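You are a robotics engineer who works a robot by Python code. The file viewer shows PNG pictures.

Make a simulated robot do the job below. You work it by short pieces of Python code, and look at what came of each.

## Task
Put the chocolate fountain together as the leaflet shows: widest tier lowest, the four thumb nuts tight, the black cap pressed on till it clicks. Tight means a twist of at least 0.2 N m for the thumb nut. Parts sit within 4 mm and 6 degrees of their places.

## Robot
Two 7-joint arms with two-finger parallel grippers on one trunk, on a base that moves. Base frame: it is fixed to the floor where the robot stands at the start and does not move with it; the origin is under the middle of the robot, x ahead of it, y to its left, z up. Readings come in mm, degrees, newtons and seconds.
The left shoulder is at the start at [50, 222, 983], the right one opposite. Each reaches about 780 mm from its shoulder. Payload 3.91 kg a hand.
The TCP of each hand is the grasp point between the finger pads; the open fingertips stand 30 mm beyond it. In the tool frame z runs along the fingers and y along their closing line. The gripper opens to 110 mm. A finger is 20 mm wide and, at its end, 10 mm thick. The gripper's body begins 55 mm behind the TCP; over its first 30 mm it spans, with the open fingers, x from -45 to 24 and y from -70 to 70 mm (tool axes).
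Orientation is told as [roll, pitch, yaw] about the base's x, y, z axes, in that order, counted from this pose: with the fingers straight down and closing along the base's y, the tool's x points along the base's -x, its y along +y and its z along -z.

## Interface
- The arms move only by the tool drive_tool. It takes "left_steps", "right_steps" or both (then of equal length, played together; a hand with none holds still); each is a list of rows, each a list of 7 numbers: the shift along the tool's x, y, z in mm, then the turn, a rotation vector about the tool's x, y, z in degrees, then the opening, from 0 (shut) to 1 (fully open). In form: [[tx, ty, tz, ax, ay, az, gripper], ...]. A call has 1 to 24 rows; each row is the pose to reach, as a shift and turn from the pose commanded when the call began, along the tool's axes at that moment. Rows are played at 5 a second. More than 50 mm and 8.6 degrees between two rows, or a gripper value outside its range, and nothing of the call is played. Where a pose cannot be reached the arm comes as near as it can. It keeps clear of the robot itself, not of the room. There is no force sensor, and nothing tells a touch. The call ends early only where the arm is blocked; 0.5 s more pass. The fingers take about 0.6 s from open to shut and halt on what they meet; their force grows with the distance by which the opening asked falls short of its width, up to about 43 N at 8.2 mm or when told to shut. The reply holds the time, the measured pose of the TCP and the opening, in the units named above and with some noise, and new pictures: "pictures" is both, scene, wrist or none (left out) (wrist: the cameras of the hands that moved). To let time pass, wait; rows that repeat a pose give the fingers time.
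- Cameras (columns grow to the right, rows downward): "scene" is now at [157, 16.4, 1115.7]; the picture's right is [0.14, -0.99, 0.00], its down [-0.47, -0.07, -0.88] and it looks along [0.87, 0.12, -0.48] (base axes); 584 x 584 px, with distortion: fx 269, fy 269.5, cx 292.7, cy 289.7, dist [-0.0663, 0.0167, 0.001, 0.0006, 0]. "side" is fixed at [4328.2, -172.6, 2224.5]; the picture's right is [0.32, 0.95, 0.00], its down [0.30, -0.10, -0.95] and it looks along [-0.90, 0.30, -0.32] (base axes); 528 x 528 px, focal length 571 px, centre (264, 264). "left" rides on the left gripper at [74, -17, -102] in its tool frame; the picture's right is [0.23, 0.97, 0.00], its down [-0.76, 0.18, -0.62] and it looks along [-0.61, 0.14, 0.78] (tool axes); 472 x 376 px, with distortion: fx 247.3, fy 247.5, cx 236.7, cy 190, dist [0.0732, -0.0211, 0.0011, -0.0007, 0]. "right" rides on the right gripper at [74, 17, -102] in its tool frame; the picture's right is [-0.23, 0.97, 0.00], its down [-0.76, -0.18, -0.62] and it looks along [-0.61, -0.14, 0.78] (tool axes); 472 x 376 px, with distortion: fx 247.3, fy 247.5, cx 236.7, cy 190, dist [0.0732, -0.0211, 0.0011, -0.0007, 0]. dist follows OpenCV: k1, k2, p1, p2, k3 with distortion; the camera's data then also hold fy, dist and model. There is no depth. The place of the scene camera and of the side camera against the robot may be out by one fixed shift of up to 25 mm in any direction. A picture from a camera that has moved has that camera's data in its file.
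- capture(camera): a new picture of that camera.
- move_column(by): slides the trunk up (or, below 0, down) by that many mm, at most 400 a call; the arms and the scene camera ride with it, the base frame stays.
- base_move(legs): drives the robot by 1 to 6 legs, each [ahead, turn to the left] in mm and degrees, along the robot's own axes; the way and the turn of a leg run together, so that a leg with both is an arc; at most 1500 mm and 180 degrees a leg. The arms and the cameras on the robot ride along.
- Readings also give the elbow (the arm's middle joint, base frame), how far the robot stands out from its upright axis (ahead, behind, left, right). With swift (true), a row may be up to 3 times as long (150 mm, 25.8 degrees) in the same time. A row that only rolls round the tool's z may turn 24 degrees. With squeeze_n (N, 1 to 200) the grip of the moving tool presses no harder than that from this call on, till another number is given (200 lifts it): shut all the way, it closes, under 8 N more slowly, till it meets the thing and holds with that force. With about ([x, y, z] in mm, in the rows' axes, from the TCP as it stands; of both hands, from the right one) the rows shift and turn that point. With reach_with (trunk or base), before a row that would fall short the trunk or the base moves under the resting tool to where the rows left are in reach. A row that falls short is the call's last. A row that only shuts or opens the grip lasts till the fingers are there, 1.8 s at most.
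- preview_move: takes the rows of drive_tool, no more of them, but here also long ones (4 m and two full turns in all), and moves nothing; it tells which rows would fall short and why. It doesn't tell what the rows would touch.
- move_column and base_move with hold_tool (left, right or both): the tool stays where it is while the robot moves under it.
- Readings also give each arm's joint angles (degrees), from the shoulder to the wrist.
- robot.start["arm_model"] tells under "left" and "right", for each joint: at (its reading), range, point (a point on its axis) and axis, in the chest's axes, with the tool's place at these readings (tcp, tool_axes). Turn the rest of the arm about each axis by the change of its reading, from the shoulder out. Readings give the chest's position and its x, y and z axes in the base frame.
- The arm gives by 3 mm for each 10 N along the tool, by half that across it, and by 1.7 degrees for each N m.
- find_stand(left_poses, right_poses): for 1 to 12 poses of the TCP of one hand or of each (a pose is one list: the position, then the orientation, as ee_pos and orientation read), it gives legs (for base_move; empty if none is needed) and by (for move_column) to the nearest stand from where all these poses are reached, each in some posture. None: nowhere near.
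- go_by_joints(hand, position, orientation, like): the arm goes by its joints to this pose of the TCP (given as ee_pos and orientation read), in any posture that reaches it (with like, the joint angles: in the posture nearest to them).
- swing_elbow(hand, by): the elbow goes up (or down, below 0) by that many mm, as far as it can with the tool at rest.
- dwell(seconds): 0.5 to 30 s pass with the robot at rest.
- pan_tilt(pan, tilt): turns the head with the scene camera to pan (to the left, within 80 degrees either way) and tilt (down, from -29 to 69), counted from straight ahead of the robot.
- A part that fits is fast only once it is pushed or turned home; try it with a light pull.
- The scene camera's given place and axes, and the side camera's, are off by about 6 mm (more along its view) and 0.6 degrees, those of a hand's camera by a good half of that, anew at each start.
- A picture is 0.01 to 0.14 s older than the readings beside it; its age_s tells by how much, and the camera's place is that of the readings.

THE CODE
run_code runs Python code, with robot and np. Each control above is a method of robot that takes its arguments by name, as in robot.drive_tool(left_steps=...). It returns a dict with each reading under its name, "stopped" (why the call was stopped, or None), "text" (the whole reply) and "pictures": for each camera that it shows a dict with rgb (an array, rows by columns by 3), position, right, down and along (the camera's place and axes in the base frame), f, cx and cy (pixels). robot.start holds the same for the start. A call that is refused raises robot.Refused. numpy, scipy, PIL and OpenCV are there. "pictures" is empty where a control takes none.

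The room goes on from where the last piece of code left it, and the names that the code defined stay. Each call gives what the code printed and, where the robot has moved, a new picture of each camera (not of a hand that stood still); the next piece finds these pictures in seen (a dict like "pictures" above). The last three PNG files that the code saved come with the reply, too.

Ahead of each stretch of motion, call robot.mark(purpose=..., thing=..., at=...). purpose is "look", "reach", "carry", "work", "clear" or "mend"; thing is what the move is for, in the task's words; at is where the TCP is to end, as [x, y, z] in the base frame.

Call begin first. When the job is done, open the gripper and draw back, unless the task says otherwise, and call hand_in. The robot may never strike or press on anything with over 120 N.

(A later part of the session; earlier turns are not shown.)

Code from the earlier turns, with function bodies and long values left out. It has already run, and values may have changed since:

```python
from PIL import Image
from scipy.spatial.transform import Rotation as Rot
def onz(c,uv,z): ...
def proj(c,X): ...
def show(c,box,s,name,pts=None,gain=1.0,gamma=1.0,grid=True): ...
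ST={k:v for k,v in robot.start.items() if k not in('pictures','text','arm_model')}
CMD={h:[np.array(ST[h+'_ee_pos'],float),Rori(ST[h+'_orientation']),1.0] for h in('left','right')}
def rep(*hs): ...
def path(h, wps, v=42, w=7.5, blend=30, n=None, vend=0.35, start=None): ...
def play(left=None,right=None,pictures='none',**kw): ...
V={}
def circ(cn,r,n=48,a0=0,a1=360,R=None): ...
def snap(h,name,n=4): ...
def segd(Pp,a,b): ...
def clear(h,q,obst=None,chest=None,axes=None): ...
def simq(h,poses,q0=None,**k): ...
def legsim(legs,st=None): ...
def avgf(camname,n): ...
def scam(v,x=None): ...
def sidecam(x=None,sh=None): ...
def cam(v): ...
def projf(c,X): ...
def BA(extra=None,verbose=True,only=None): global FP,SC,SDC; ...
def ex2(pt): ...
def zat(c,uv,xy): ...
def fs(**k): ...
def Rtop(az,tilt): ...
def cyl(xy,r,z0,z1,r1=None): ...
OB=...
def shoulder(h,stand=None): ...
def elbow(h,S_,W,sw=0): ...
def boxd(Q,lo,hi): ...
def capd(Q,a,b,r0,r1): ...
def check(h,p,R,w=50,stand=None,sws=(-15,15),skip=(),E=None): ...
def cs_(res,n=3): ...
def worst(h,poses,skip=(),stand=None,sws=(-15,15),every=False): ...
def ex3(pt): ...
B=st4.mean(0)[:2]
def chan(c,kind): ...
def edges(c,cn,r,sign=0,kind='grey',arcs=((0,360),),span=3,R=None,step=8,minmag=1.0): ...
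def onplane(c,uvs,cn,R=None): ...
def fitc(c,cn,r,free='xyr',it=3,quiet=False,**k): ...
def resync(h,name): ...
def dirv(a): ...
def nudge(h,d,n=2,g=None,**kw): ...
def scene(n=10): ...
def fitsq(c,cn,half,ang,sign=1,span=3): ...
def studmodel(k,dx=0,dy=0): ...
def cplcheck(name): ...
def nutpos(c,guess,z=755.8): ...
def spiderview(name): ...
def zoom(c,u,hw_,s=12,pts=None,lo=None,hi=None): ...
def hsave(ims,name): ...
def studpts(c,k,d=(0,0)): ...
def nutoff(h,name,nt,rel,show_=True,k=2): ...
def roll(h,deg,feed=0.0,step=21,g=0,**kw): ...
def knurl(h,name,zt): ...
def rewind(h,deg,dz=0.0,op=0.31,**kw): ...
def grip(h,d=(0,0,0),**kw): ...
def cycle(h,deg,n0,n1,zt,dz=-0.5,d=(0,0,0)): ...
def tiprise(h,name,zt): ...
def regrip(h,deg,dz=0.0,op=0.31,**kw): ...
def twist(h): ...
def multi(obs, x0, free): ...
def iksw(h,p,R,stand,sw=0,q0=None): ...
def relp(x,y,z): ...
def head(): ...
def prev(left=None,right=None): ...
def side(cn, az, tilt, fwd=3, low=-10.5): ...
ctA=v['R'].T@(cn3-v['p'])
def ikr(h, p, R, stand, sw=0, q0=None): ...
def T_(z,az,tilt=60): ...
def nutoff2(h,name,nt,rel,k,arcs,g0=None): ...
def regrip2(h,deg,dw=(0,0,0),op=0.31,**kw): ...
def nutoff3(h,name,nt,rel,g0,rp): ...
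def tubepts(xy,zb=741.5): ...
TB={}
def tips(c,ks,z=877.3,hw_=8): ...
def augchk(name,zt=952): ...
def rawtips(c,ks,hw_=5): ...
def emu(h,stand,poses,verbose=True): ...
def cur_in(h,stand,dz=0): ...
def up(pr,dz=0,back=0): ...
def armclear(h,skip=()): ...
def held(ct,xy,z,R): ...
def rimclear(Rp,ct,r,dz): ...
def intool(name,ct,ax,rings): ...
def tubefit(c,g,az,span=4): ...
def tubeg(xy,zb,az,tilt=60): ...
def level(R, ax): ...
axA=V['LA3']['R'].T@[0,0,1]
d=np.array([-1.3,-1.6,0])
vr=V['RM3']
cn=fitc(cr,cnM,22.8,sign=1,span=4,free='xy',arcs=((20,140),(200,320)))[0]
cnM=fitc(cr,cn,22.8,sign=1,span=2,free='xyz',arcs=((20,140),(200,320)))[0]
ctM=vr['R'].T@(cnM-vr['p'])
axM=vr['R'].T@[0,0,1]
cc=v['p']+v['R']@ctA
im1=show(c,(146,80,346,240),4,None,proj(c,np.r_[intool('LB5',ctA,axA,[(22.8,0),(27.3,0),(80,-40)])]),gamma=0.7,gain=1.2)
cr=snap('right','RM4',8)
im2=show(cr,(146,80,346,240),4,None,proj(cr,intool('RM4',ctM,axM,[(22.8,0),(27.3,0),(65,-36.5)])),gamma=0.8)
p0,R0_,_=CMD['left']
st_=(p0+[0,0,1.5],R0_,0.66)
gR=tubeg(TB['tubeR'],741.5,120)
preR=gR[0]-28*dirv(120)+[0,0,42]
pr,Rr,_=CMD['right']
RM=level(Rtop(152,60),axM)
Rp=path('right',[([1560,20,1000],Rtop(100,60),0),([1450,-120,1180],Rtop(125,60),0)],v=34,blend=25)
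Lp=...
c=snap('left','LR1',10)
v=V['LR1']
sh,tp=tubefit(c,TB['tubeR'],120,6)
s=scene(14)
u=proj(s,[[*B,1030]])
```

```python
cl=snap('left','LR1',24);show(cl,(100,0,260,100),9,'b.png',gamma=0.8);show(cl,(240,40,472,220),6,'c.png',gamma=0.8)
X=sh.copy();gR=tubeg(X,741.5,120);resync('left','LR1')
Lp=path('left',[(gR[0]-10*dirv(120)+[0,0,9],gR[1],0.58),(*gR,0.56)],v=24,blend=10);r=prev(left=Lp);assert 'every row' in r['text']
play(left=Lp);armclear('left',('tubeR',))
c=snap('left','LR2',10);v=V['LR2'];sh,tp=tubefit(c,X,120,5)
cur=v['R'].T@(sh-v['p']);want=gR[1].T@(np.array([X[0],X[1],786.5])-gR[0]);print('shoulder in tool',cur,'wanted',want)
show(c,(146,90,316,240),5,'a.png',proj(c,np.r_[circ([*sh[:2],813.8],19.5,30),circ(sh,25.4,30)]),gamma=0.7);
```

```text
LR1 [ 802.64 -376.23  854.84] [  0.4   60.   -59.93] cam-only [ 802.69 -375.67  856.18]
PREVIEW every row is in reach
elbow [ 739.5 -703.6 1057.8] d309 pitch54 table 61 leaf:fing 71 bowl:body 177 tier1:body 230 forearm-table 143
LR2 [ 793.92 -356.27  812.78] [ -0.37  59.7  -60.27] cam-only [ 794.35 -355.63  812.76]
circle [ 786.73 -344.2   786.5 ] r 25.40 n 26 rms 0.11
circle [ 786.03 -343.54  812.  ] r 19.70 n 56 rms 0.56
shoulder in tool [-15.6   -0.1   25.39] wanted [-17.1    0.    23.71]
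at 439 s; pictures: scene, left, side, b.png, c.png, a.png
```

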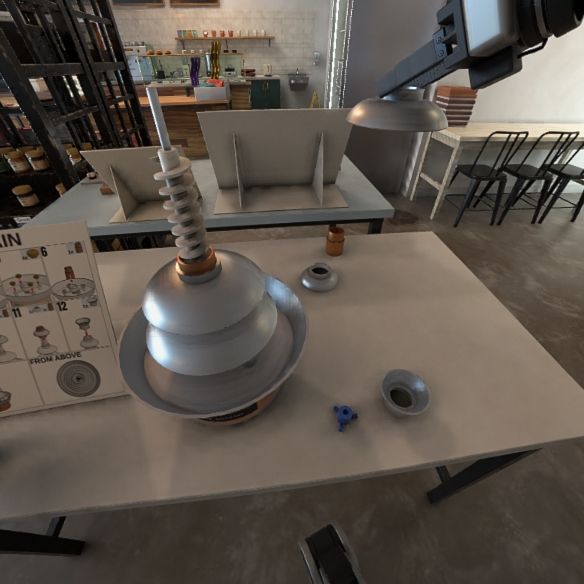

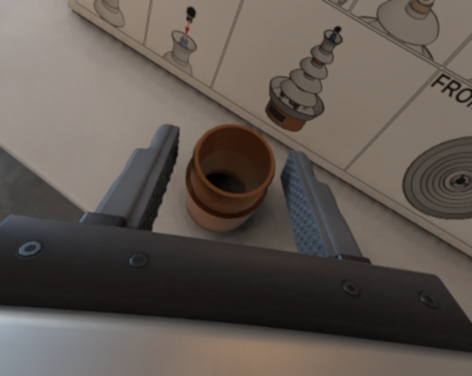

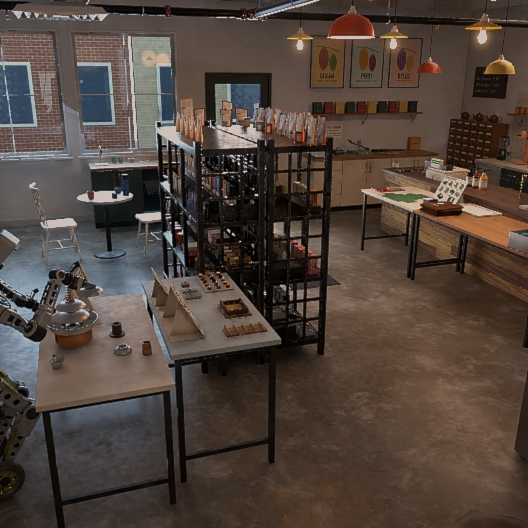

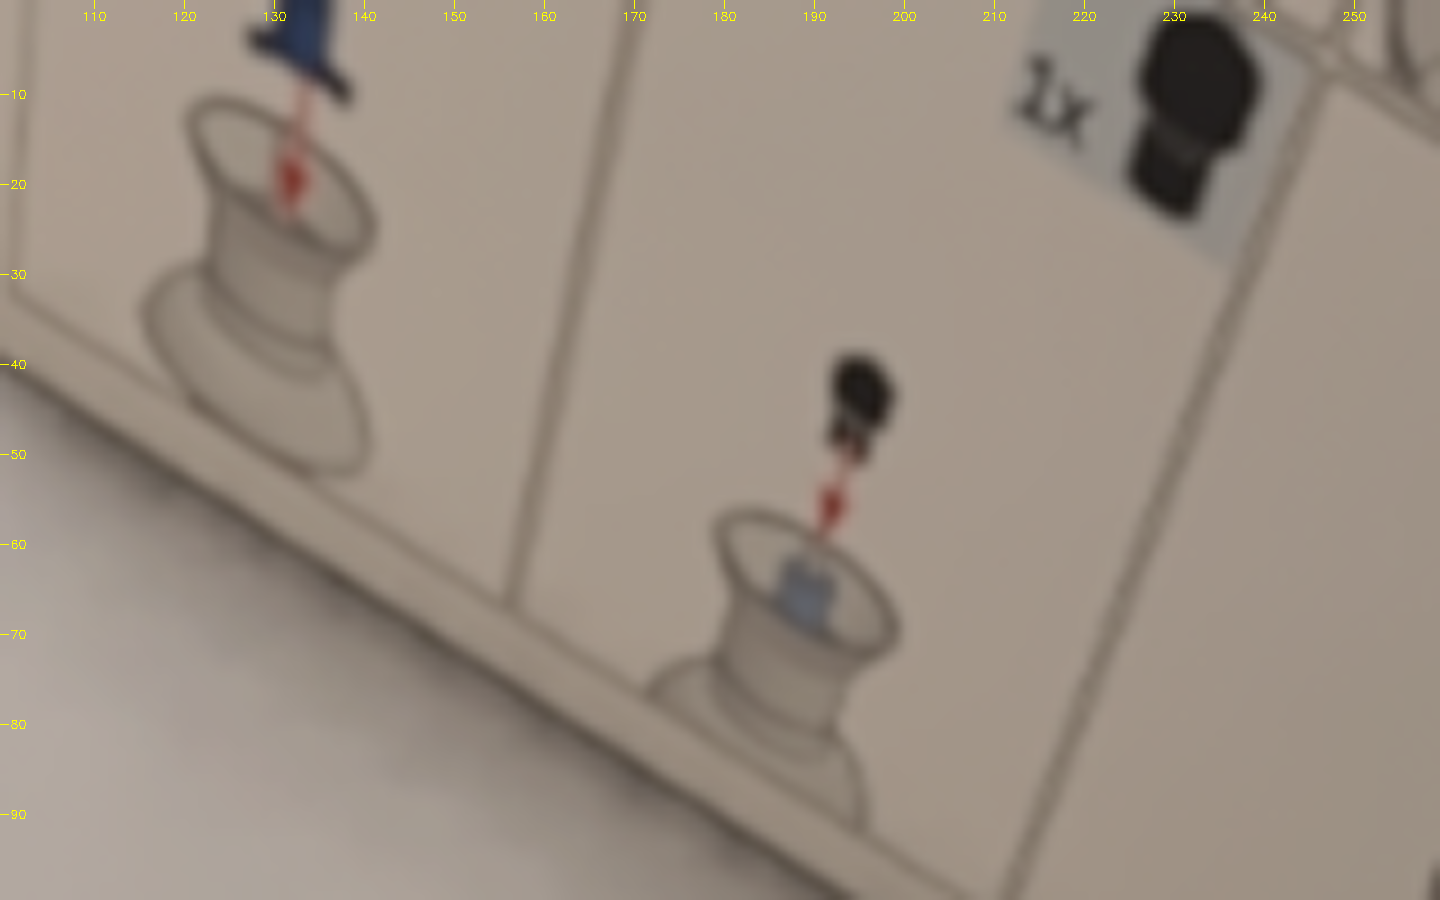

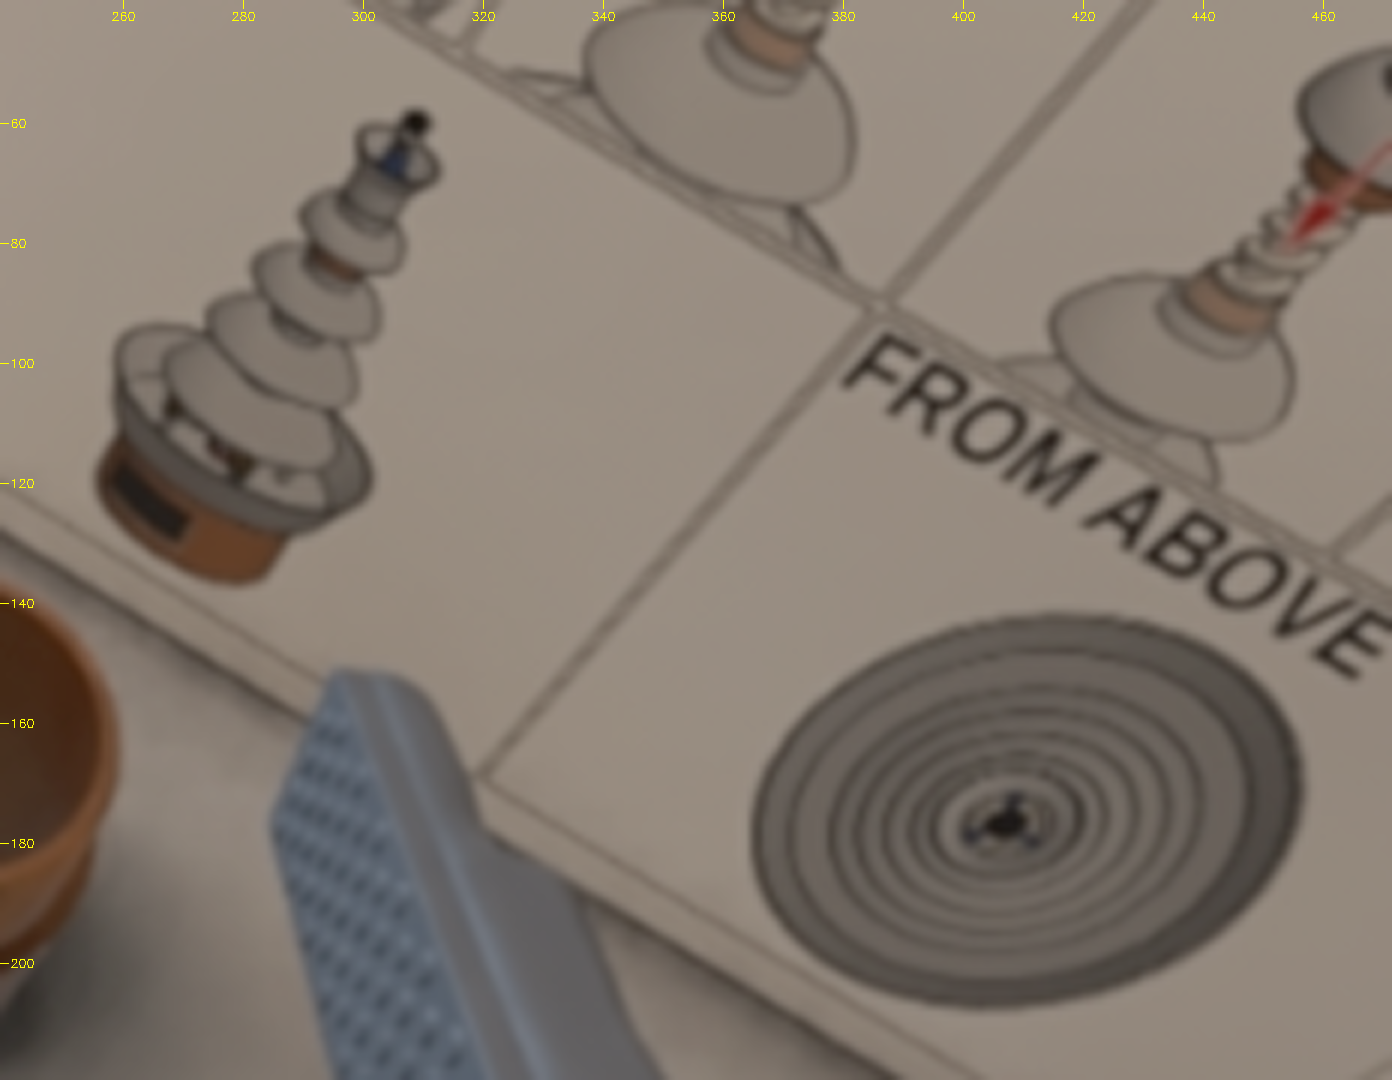

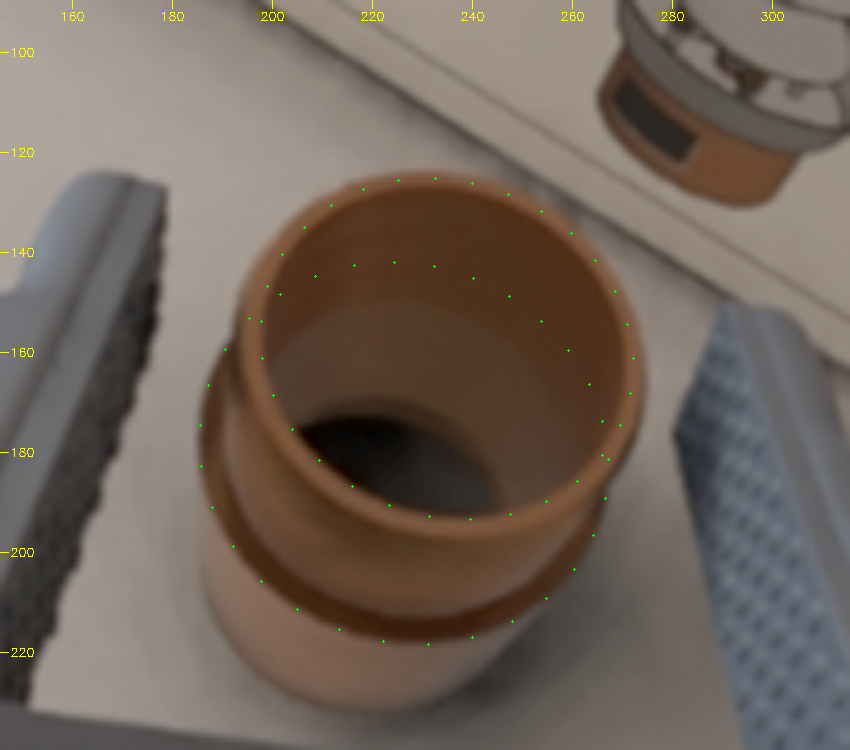

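```python
grip('left',(1.2,0,1.4));print(ST['left_width']);assert 40<ST['left_width']<46
c=snap('left','LR3',10);v=V['LR3'];sh=fitc(c,sh,25.4,sign=1,span=3,free='xy',arcs=((255,345),),step=4)[0]
stR=v['R'].T@(sh-v['p']);axR=v['R'].T@[0,0,1];btR=stR-45*axR;print('shoulder in tool',stR,'bottom',btR)
im1=show(c,(166,100,306,240),5,None,proj(c,intool('LR3',stR,axR,[(25.4,0),(19.5,27.3)])),gamma=0.7)
del OB['tubeR'];p0,R0_,_=CMD['left'];RL=level(Rtop(70,60),axR)
Lp=path('left',[(p0+[3,3,80],R0_,0),([900,-295,1120],Rtop(100,60),0),([1060,-262,1275],Rtop(78,60),0),(*held(btR,B,1195,RL),0)],v=38,w=7.5,blend=30)
Lp+=path('left',[(*held(btR,B,1136,RL),0)],v=22,start=Lp[-1])
for p,R,g_ in Lp[-10:]: cc=p+R@btR;print(round(np.linalg.norm(cc[:2]-B)),round(cc[2]),end=' | ')
worst('left',Lp,sws=(-40,15));r=prev(left=Lp);print(len(Lp));assert 'every row' in r['text']
robot.mark(purpose='carry',thing='tube',at=[1165,-229,1068])
play(left=Lp);armclear('left')
c=snap('left','LR4',14);v=V['LR4'];bt=v['p']+v['R']@btR;print('bottom',bt,'axis',v['R']@axR)
Image.fromarray(np.hstack([im1,show(c,(166,100,306,240),5,None,proj(c,np.r_[intool('LR4',stR,axR,[(25.4,0),(19.5,27.3)]),circ([*B,1174.3],3.7,10)]),gamma=0.7,gain=1.4)])).save('a.png')
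s=scene(12);u=proj(s,[[*B,1150]]);show(s,(u[0]-50,u[1]-70,u[0]+60,u[1]+60),7,'b.png',proj(s,np.r_[intool('LR4',stR,axR,[(25.4,0),(25.4,-45)]),circ([*B,1126.5],8,14)]));
```

```text
44.1
LR3 [ 793.39 -354.51  812.55] [ -0.35  59.71 -59.91] cam-only [ 793.58 -354.12  813.  ]
circle [ 786.02 -342.51  786.5 ] r 25.40 n 22 rms 0.05
shoulder in tool [-15.4   -0.21  25.3 ] bottom [-54.25  -0.07  47.99]
151 1167 | 123 1192 | 90 1202 | 53 1199 | 15 1196 | 0 1195 | 0 1183 | 0 1164 | 0 1144 | 0 1136 | d 245..405 pitch 102 | auger2:fing 12@22 table 83@0 leaf:fing 85@0 bowl:body 162@3 auger2:body 170@11
PREVIEW every row is in reach
23
elbow [ 854.  -486.3 1219.6] d375 pitch66 auger2:fing 21 tube2:fing 171 tier2:fing 186 tube1:fing 229 forearm-table 419
LR4 [1166.96 -226.66 1205.5 ] [  -0.83   59.49 -110.26] cam-only [1167.12 -226.02 1205.7 ]
bottom [1171.02 -213.45 1134.39] axis [0.01 0.   1.  ]
at 445 s; pictures: scene, left, side, a.png, b.png
```

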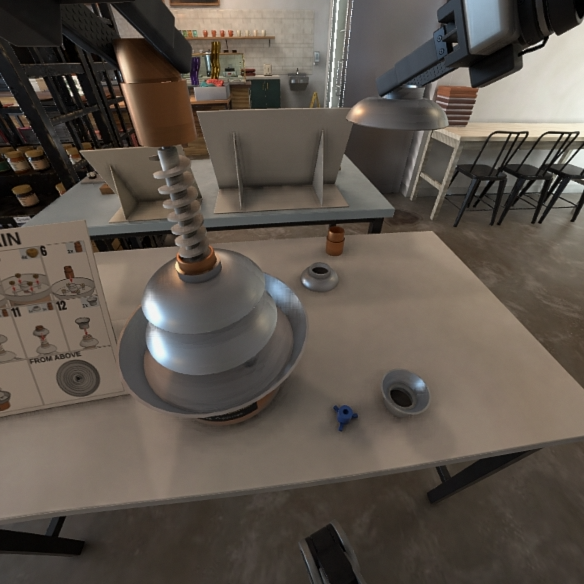

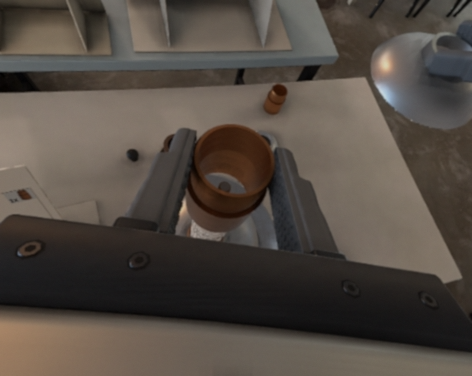

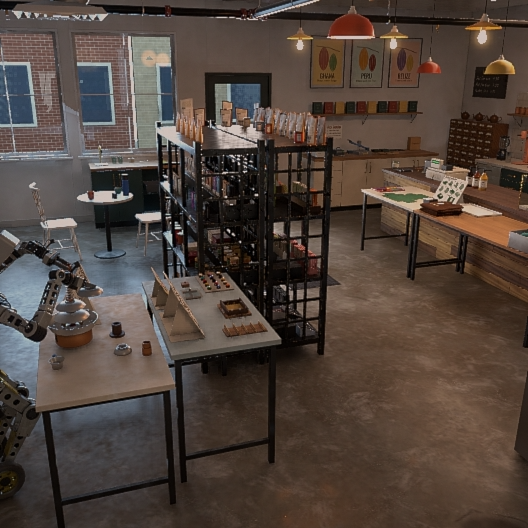

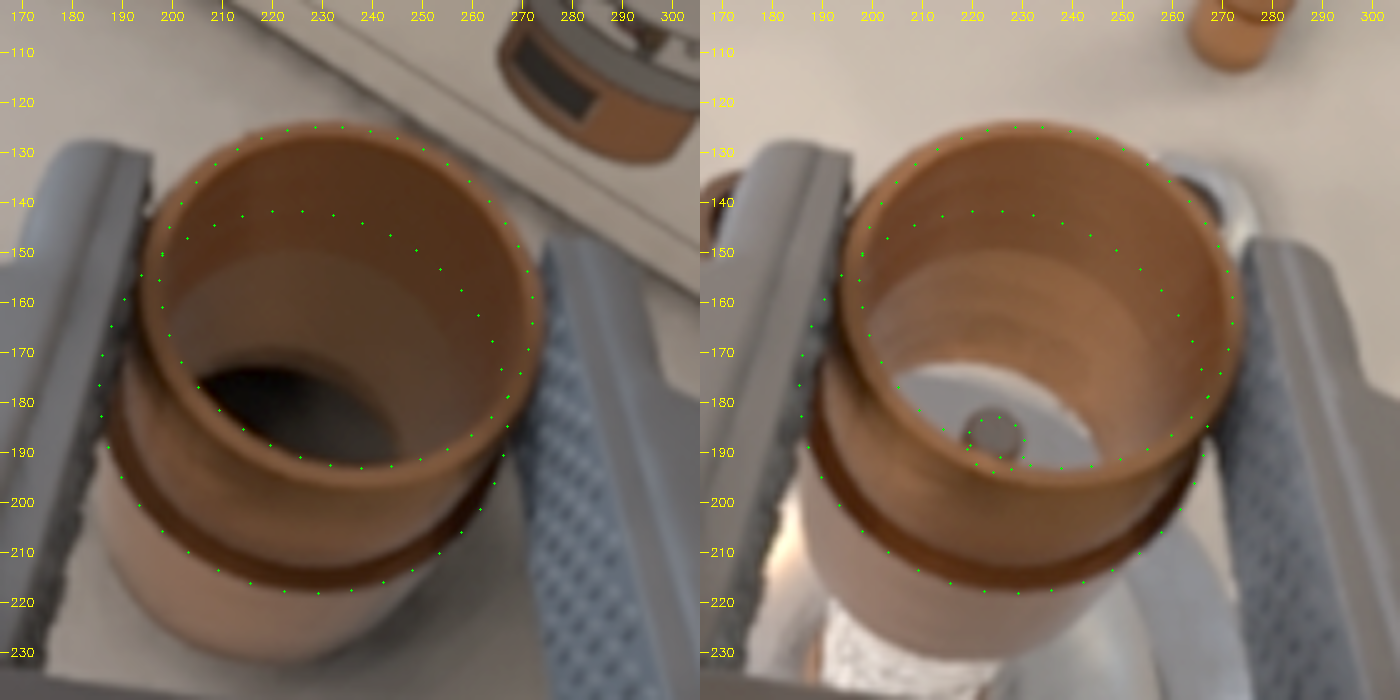

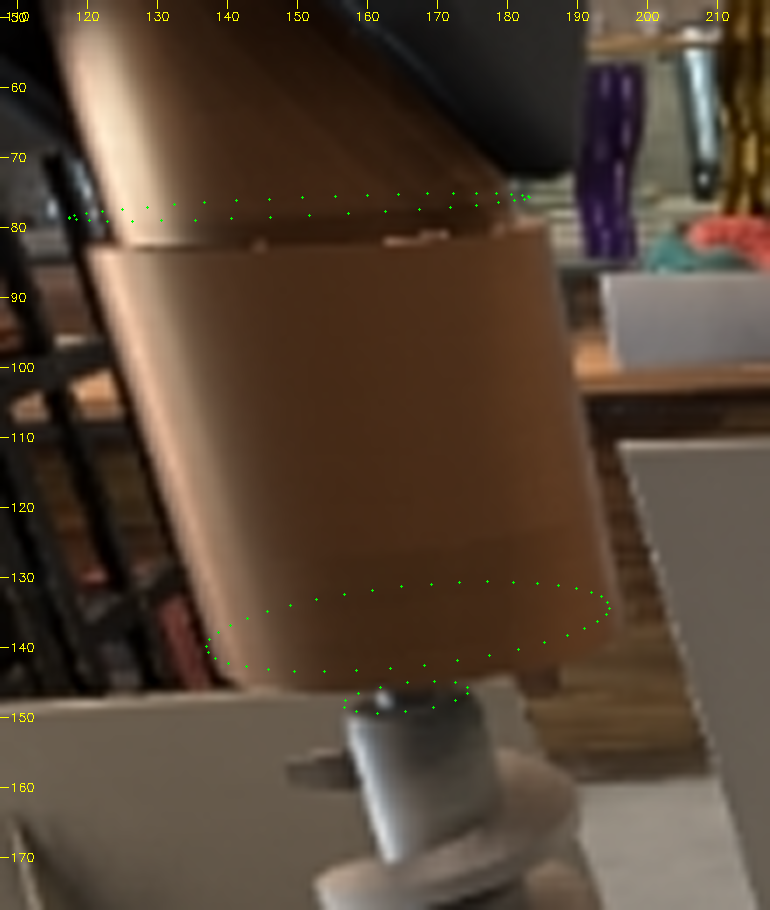

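```python
tipw=onz(c,(224.0,186.7),1175.5);print(tipw)
p0,R0_,_=CMD['left'];d=np.r_[tipw[:2]-bt[:2],0];print(d)
Rn=Rot.align_vectors([[0,0,1]],[v['R']@axR])[0].as_matrix()@R0_;dp=R0_@btR-Rn@btR
play(left=[(p0+dp*f+d*0.9*f+[0,0,-z],Rn,0) for f,z in((0.6,1),(1,3))])
c=snap('left','LR5',14);v=V['LR5'];bt=v['p']+v['R']@btR;print('bottom',bt,'axis',v['R']@axR)
show(c,(186,130,276,220),9,'a.png',proj(c,np.r_[intool('LR5',stR,axR,[(25.4,0),(19.5,27.3)]),circ([*B,1175],3.7,10)]),gamma=0.7,gain=1.4)
s=scene(12);u=proj(s,[[*B,1150]]);show(s,(u[0]-50,u[1]-50,u[0]+60,u[1]+60),7,'b.png',proj(s,np.r_[intool('LR5',stR,axR,[(25.4,0),(25.4,-45)]),circ([*B,1106],18,24)]));
```

```text
[1168.76 -217.41 1175.5 ]
[-2.26 -3.96  0.  ]
LR5 [1164.27 -232.14 1202.21] [   0.22   59.62 -109.4 ] cam-only [1164.34 -231.68 1201.52]
bottom [1169.02 -219.   1131.13] axis [-0.  0.  1.]
at 446 s; pictures: scene, left, side, a.png, b.png
```

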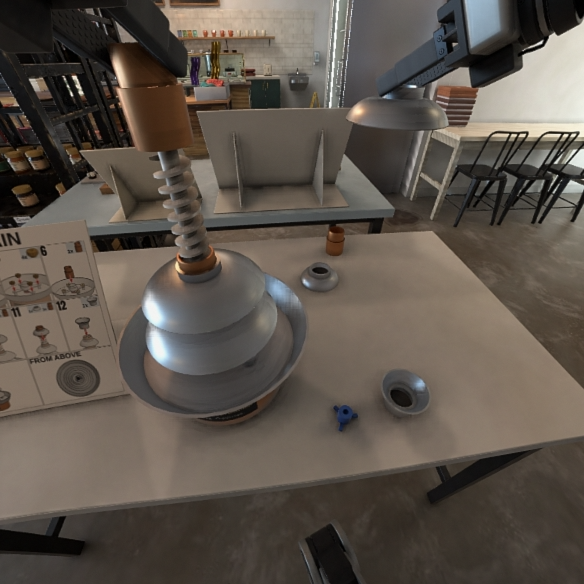

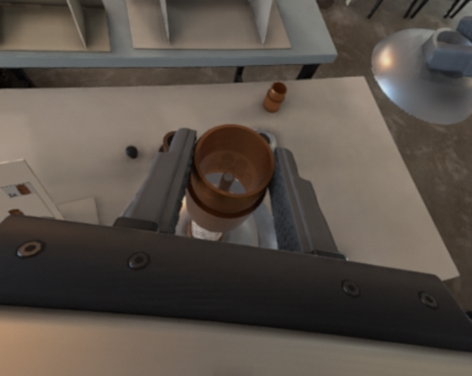

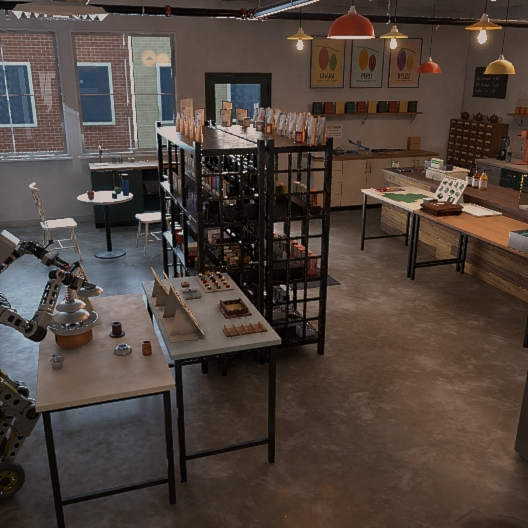

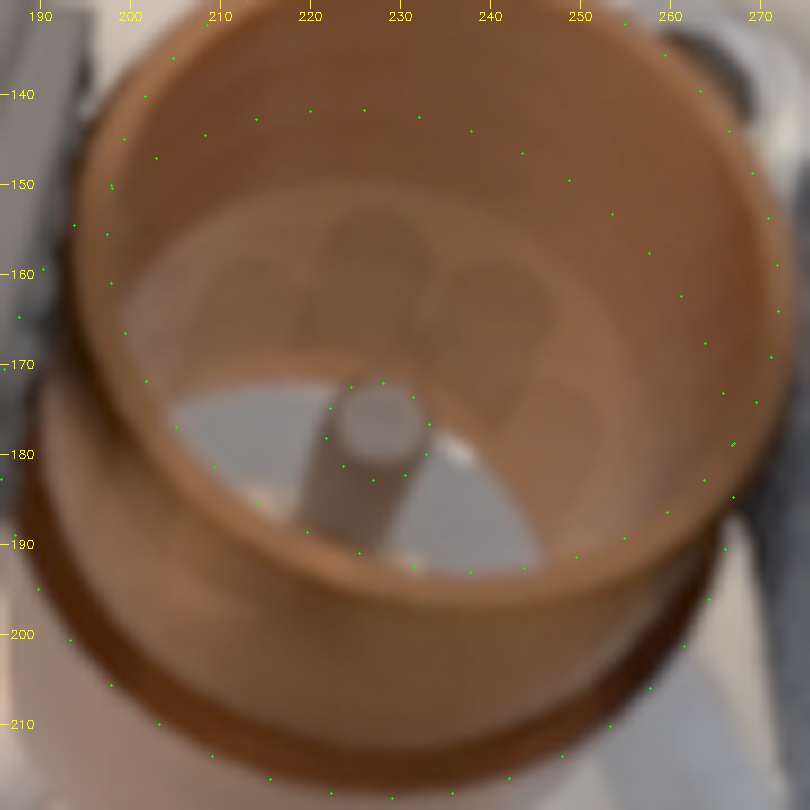

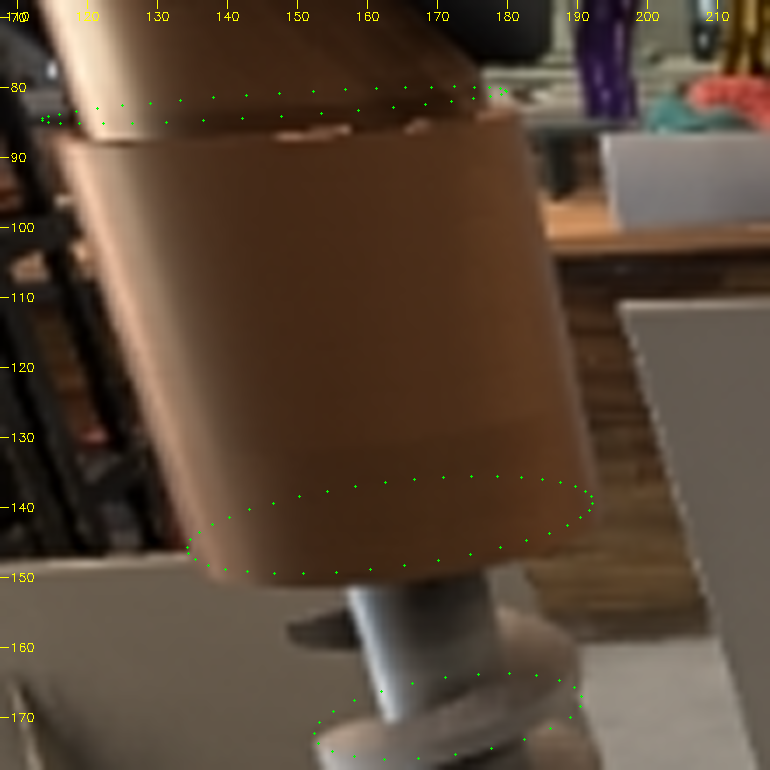

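```python
p0,R0_,_=CMD['left'];d=np.array([0.3,0.9,0]);lag0=v['p'][2]-p0[2]
play(left=[(p0+d+[0,0,-z],R0_,0) for z in(5,13,19,24,29,37)])
c=snap('left','LR6',10);v=V['LR6'];bt=v['p']+v['R']@btR;lag=v['p'][2]-CMD['left'][0][2];print('bottom',bt,'axis',v['R']@axR,'lag',lag0,lag)
im1=show(c,(166,100,306,240),5,None,proj(c,np.r_[intool('LR6',stR,axR,[(25.4,0),(19.5,27.3)]),circ([*B,1175],3.7,10)]),gamma=0.7,gain=1.2)
sh_=fitc(c,v['p']+v['R']@stR,25.4,sign=1,span=3,free='xy',arcs=((205,295),),step=4)[0];mv=np.linalg.norm(v['R'].T@(sh_-v['p'])-stR);print('moved in grip',mv)
if lag-lag0<2.5 and mv<1:
    p0,R0_,_=CMD['left'];d=np.r_[B-bt[:2],0]*0.6
    play(left=path('left',[(p0+d+[0,0,1018-bt[2]],R0_,0)],v=18,blend=0));armclear('left')
    c=snap('left','LR7',10);v=V['LR7'];bt=v['p']+v['R']@btR;print('bottom',bt,'axis',v['R']@axR,'lag',v['p'][2]-CMD['left'][0][2])
Image.fromarray(np.hstack([im1,show(c,(166,100,306,240),5,None,gamma=0.7,gain=1.2)])).save('a.png')
s=scene(14);u=proj(s,[[*B,1020]]);show(s,(u[0]-45,u[1]-50,u[0]+45,u[1]+40),10,'b.png',proj(s,np.r_[circ(bt,25.4,30),circ([*B,996.5],27.3,30),circ([*B,1009],22,30)]));
```

```text
LR6 [1165.17 -231.51 1165.15] [   0.15   59.68 -109.53] cam-only [1165.44 -231.22 1165.61]
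bottom [1169.92 -218.3  1094.09] axis [-0.  0.  1.] lag -1.78803098435651 -1.8427748387903193
circle [1169.82 -218.2  1139.09] r 25.40 n 22 rms 0.08
moved in grip 0.08622953343093614
elbow [ 835.3 -475.9 1166.4] d321 pitch60 auger2:fing 3 tube2:fing 55 tier2:fing 70 tube1:fing 113 forearm-table 365
LR7 [1163.64 -231.61 1089.04] [   0.25   59.6  -109.31] cam-only [1164.28 -231.01 1089.09]
bottom [1168.39 -218.5  1017.96] axis [-0.  0.  1.] lag -1.8589014353447055
at 449 s; pictures: scene, left, side, a.png, b.png
```

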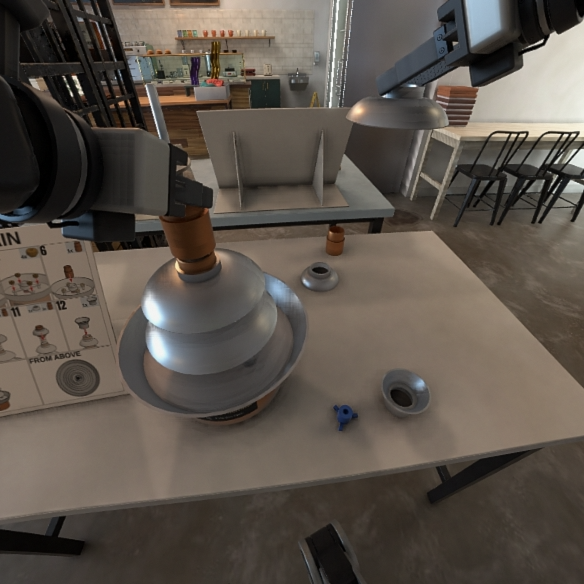

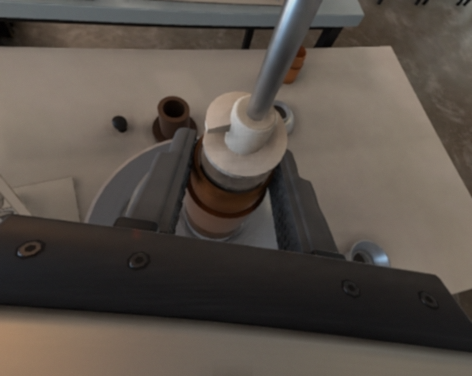

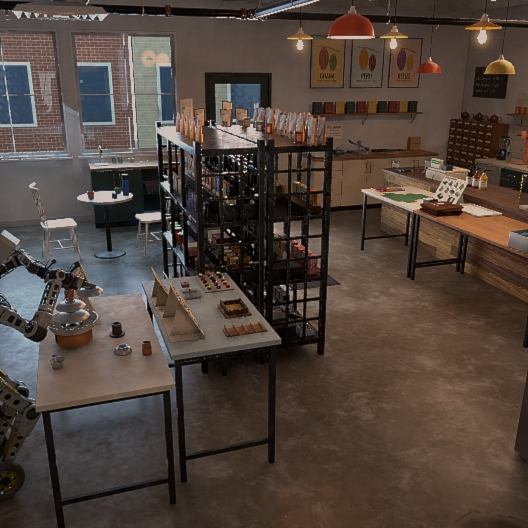

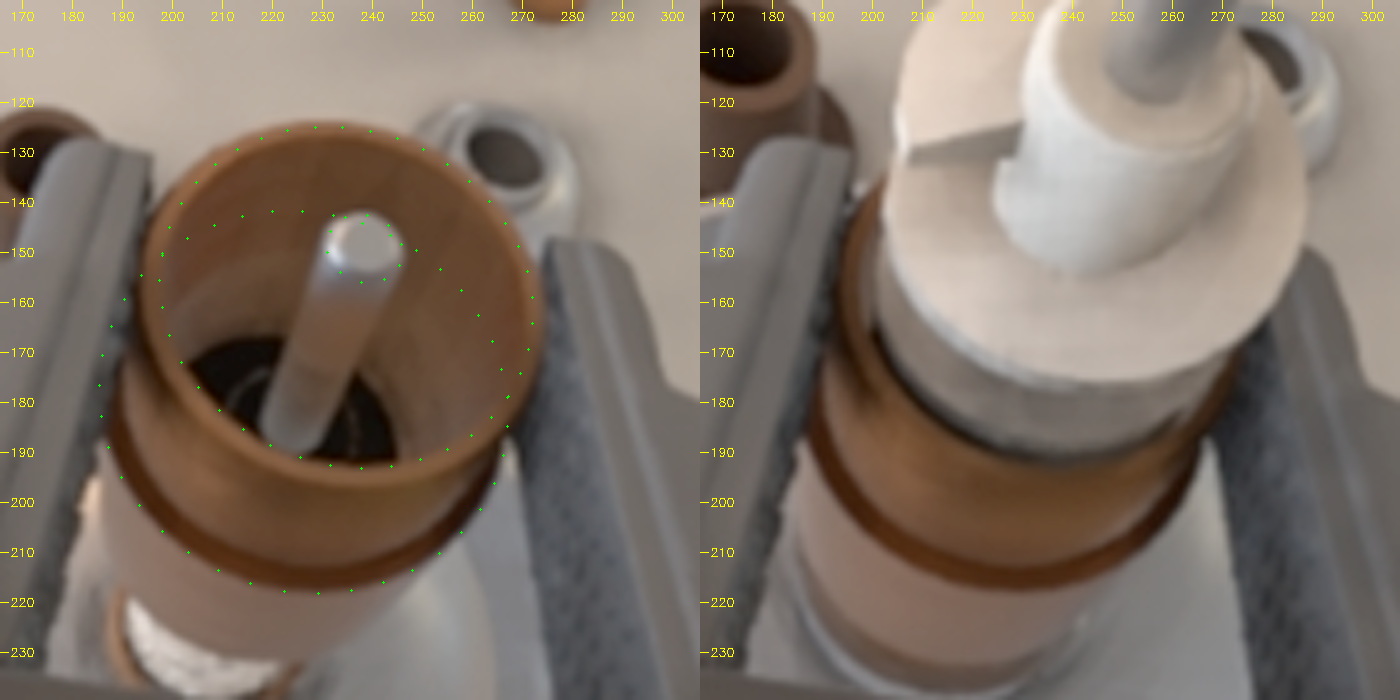

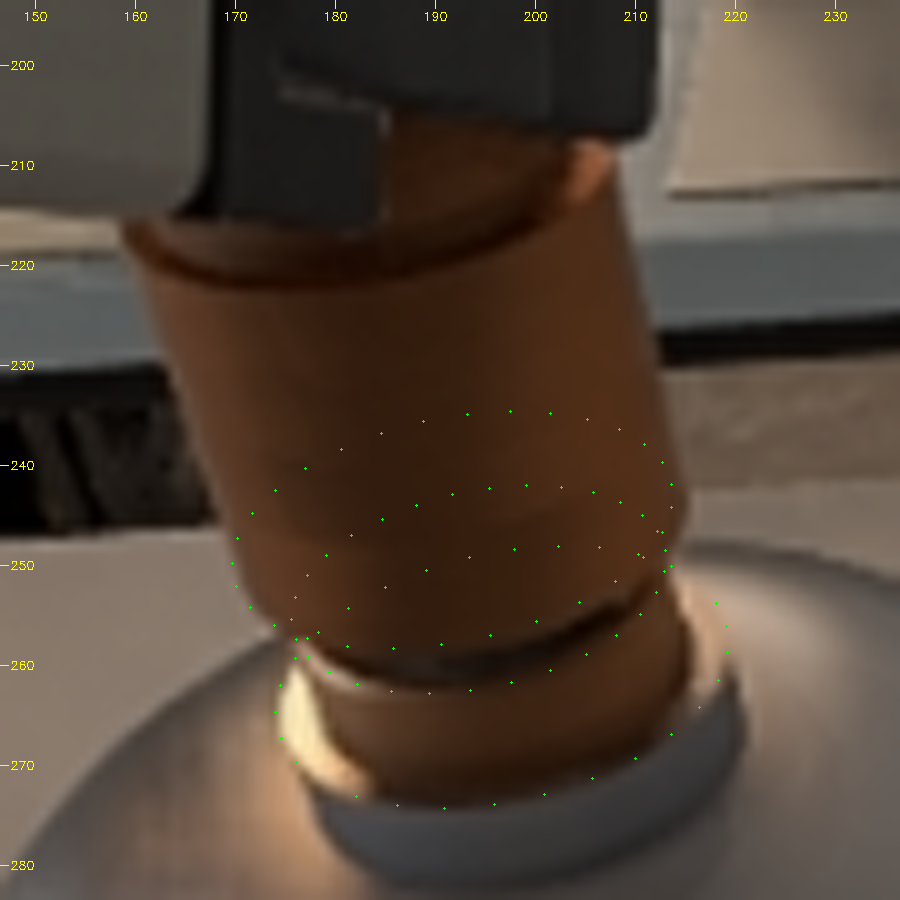

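```python
p0,R0_,_=CMD['left'];d=np.array([0.4,0.2,0])
play(left=[(p0+d+[0,0,-z],R0_,0) for z in(3,7,11,16,20,22.5)])
c=snap('left','LR8',10);v=V['LR8'];bt=v['p']+v['R']@btR;print('bottom',bt,'axis',v['R']@axR,'lag',v['p'][2]-CMD['left'][0][2])
s=scene(14);u=proj(s,[[*B,1020]]);show(s,(u[0]-45,u[1]-50,u[0]+45,u[1]+40),10,'b.png',proj(s,np.r_[circ([*B,996.5],27.3,30),circ([*B,1041.5],25.4,30)]))
OB['tube3']=np.r_[cyl(B,25.4,997,1041.5),cyl(B,22,1041.5,1069)]
p0,R0_,_=CMD['left'];st_=(p0+[0,0,2],R0_,0.6)
Lp=path('left',[(p0-58*dirv(70)+[0,0,18],R0_,0.6),([1000,-295,1090],Rtop(90,60),0.6),([900,-320,1085],Rtop(103,55),0.6)],v=36,blend=25,start=st_)
worst('left',Lp,sws=(-40,15))
c=snap('right','RM5',8);resync('right','RM5')
Rp=path('right',[([1370,-160,1245],Rtop(137,60),0),(*held(ctM,B,1234,RM),0)],v=26,blend=30)
Rp+=path('right',[(*held(ctM,B,1152,RM),0)],v=28,start=Rp[-1])
for (p,R,g_),l in zip(Rp,Lp+[Lp[-1]]*9): cc=p+R@ctM;print(round(np.linalg.norm(cc[:2]-B)),round(cc[2]),round(np.linalg.norm(l[0]-cc)),end=' | ')
r=prev(Lp,Rp)
```

```text
LR8 [1164.32 -232.58 1068.84] [   0.07   59.83 -109.51] cam-only [1164.84 -231.57 1068.58]
bottom [1169.07 -219.17  997.82] axis [-0. -0.  1.] lag 0.43625867315017786
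d 246..296 pitch 99 | tube3:fing 11@0 auger2:fing 15@0 tube2:fing 44@0 tier2:fing 58@0 tube1:fing 101@0
RM5 [1444.92 -121.27 1178.71] [  0.5   59.99 -54.88] cam-only [1444.43 -121.14 1177.82]
277 1175 319 | 256 1191 325 | 235 1207 337 | 214 1222 352 | 192 1231 363 | 166 1232 368 | 140 1233 375 | 114 1233 383 | 88 1233 391 | 62 1233 380 | 36 1234 357 | 10 1234 333 | 0 1234 324 | 0 1218 317 | 0 1190 306 | 0 1163 298 | 0 1152 296 | PREVIEW every row is in reach
at 451 s; pictures: scene, left, side, b.png
```

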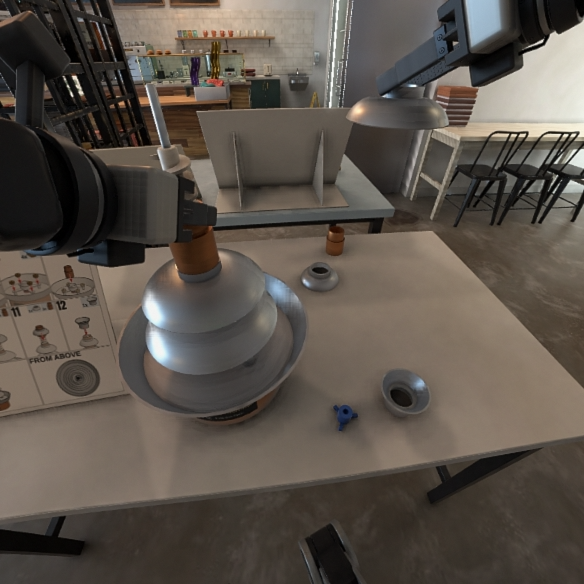

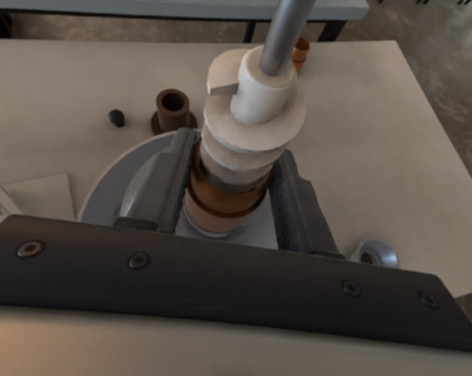

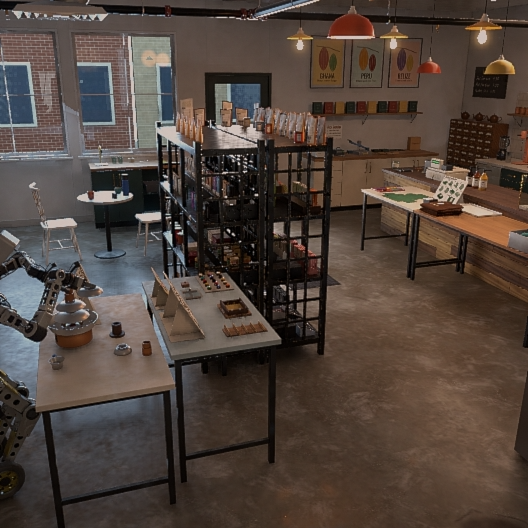

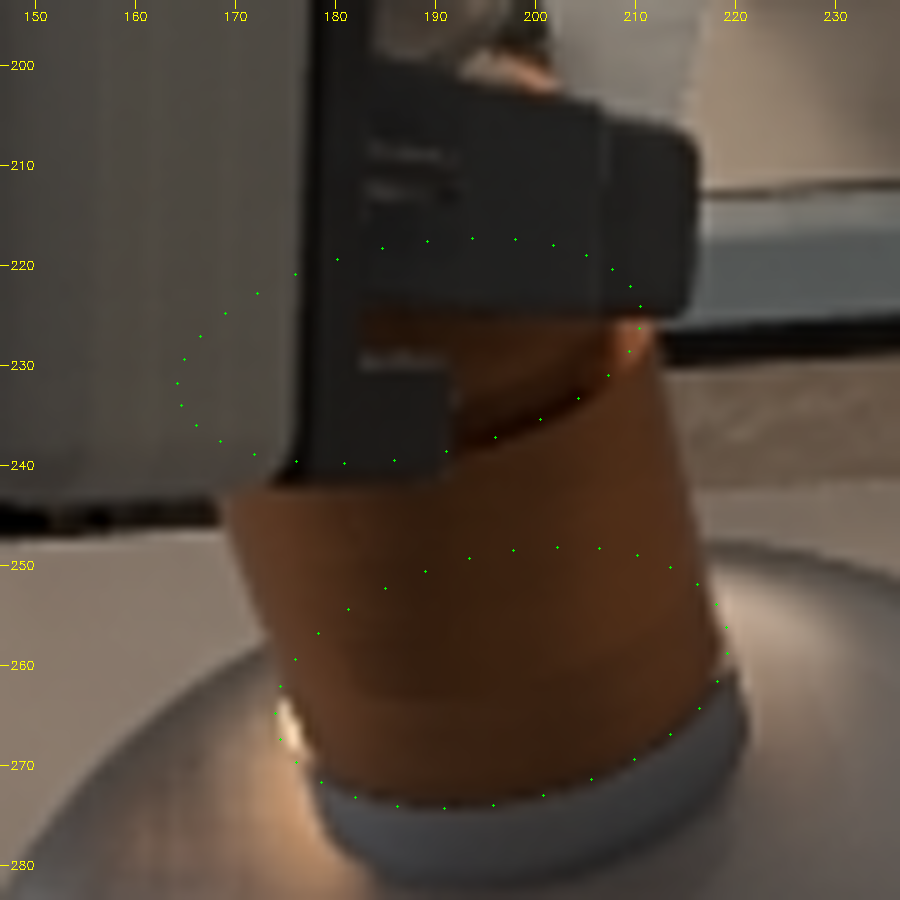

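```python
robot.mark(purpose='clear',thing='tube',at=[900,-320,1085])
play(left=[st_])
robot.mark(purpose='carry',thing='third tier',at=[1181,-224,1068])
play(Lp,Rp);armclear('right');armclear('left')
c=snap('right','RM6',12);v=V['RM6'];cc=v['p']+v['R']@ctM;print('collar',cc,v['R']@axM)
show(c,(166,90,316,240),6,'a.png',proj(c,np.r_[intool('RM6',ctM,axM,[(22.8,0),(27.3,0),(65,-36.5)]),circ([*B,1174.3],3.7,10),circ([*B,1126.5],8,14)]),gamma=0.8);
```

```text
elbow [1535.7 -261.7 1065.3] d323 pitch80 auger2:fing 18 tube3:fing 73 tube2:fing 132 tier2:fing 147 forearm-table 258
elbow [ 741.  -672.  1133.3] d256 pitch72 leaf:fing 191 tier2:fing 191 bowl:fing 203 auger2:body 206 forearm-table 397
RM6 [1182.25 -221.83 1165.16] [  0.01  60.38 -27.9 ] cam-only [1182.49 -221.16 1164.62]
collar [1169.93 -215.23 1152.23] [0. 0. 1.]
at 455 s; pictures: scene, right, left, side, a.png
```

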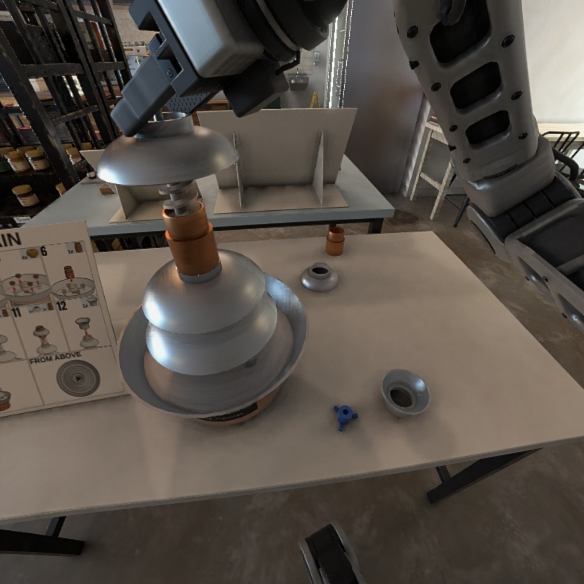

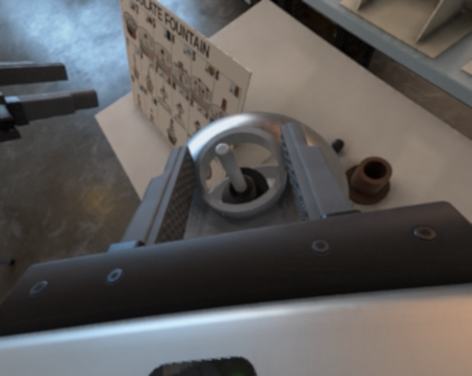

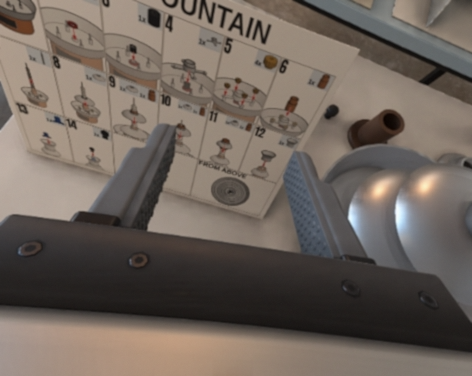

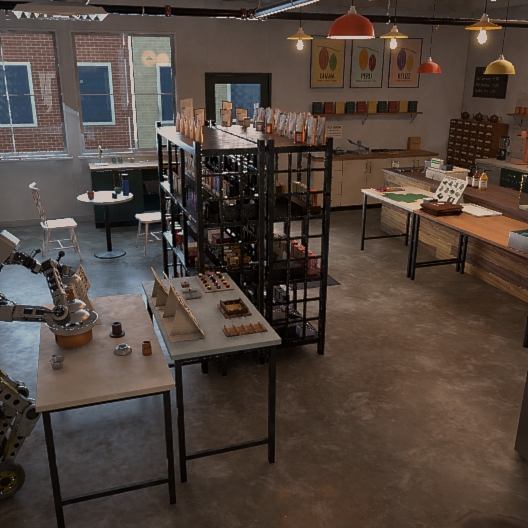

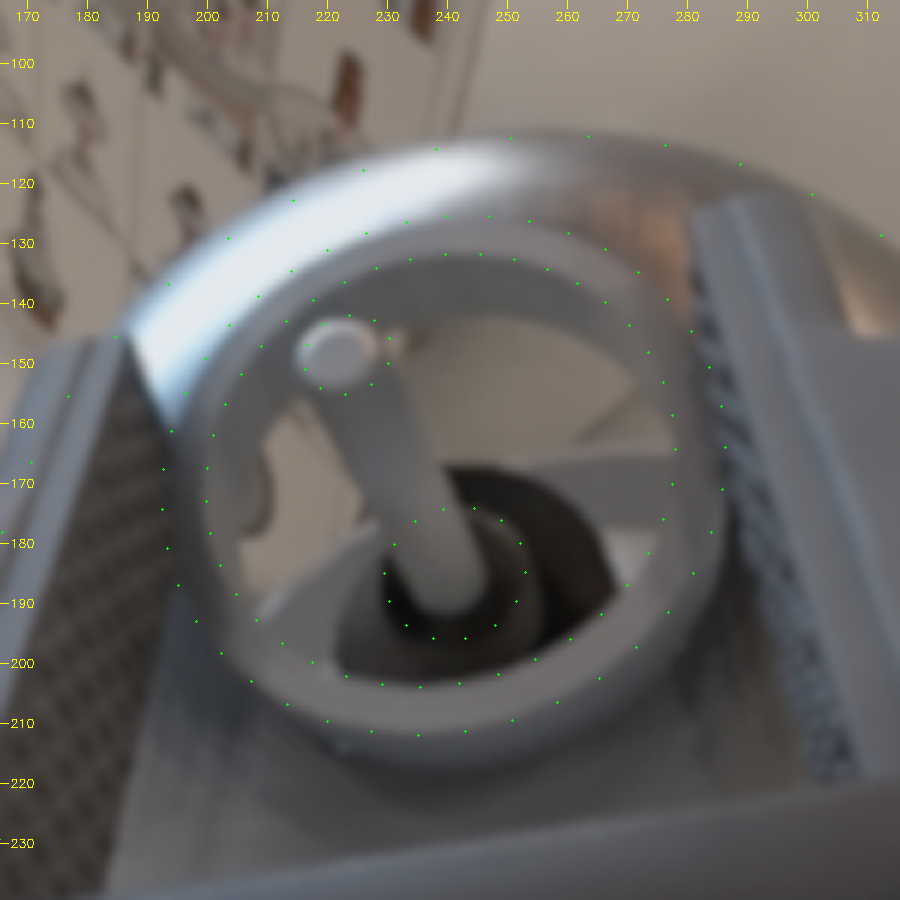

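```python
tipw=onz(c,(221.7,148.7),1174.3);print(tipw)
p0,R0_,_=CMD['right'];d=np.r_[(B+(tipw[:2]-B)*0.6)-cc[:2],0]*0.85;dz=1085.5-cc[2]
play(right=path('right',[(p0+d+[0,0,-8],R0_,0),(p0+d+[0,0,dz],R0_,0)],v=18,blend=0))
c=snap('right','RM7',12);v=V['RM7'];cc=v['p']+v['R']@ctM;print('collar',cc,v['R']@axM,'lag',v['p'][2]-CMD['right'][0][2])
show(c,(186,120,306,230),8,'a.png',proj(c,np.r_[intool('RM7',ctM,axM,[(22.8,0),(27.3,0)]),circ([*B,1069.5],20.5,30)]),gamma=0.7,gain=1.2)
s=scene(14);u=proj(s,[[*B,1060]]);show(s,(u[0]-75,u[1]-50,u[0]+75,u[1]+75),7,'b.png',proj(s,np.r_[intool('RM7',ctM,axM,[(27.3,0),(65,-36.5)]),circ([*B,996.5],27.3,30)]));
```

```text
[1168.76 -218.86 1174.3 ]
RM7 [1182.35 -225.36 1099.56] [  0.03  60.38 -27.87] cam-only [1182.9  -224.92 1099.42]
collar [1170.03 -218.76 1086.63] [0. 0. 1.] lag 1.3118375575436403
at 457 s; pictures: scene, right, side, a.png, b.png
```

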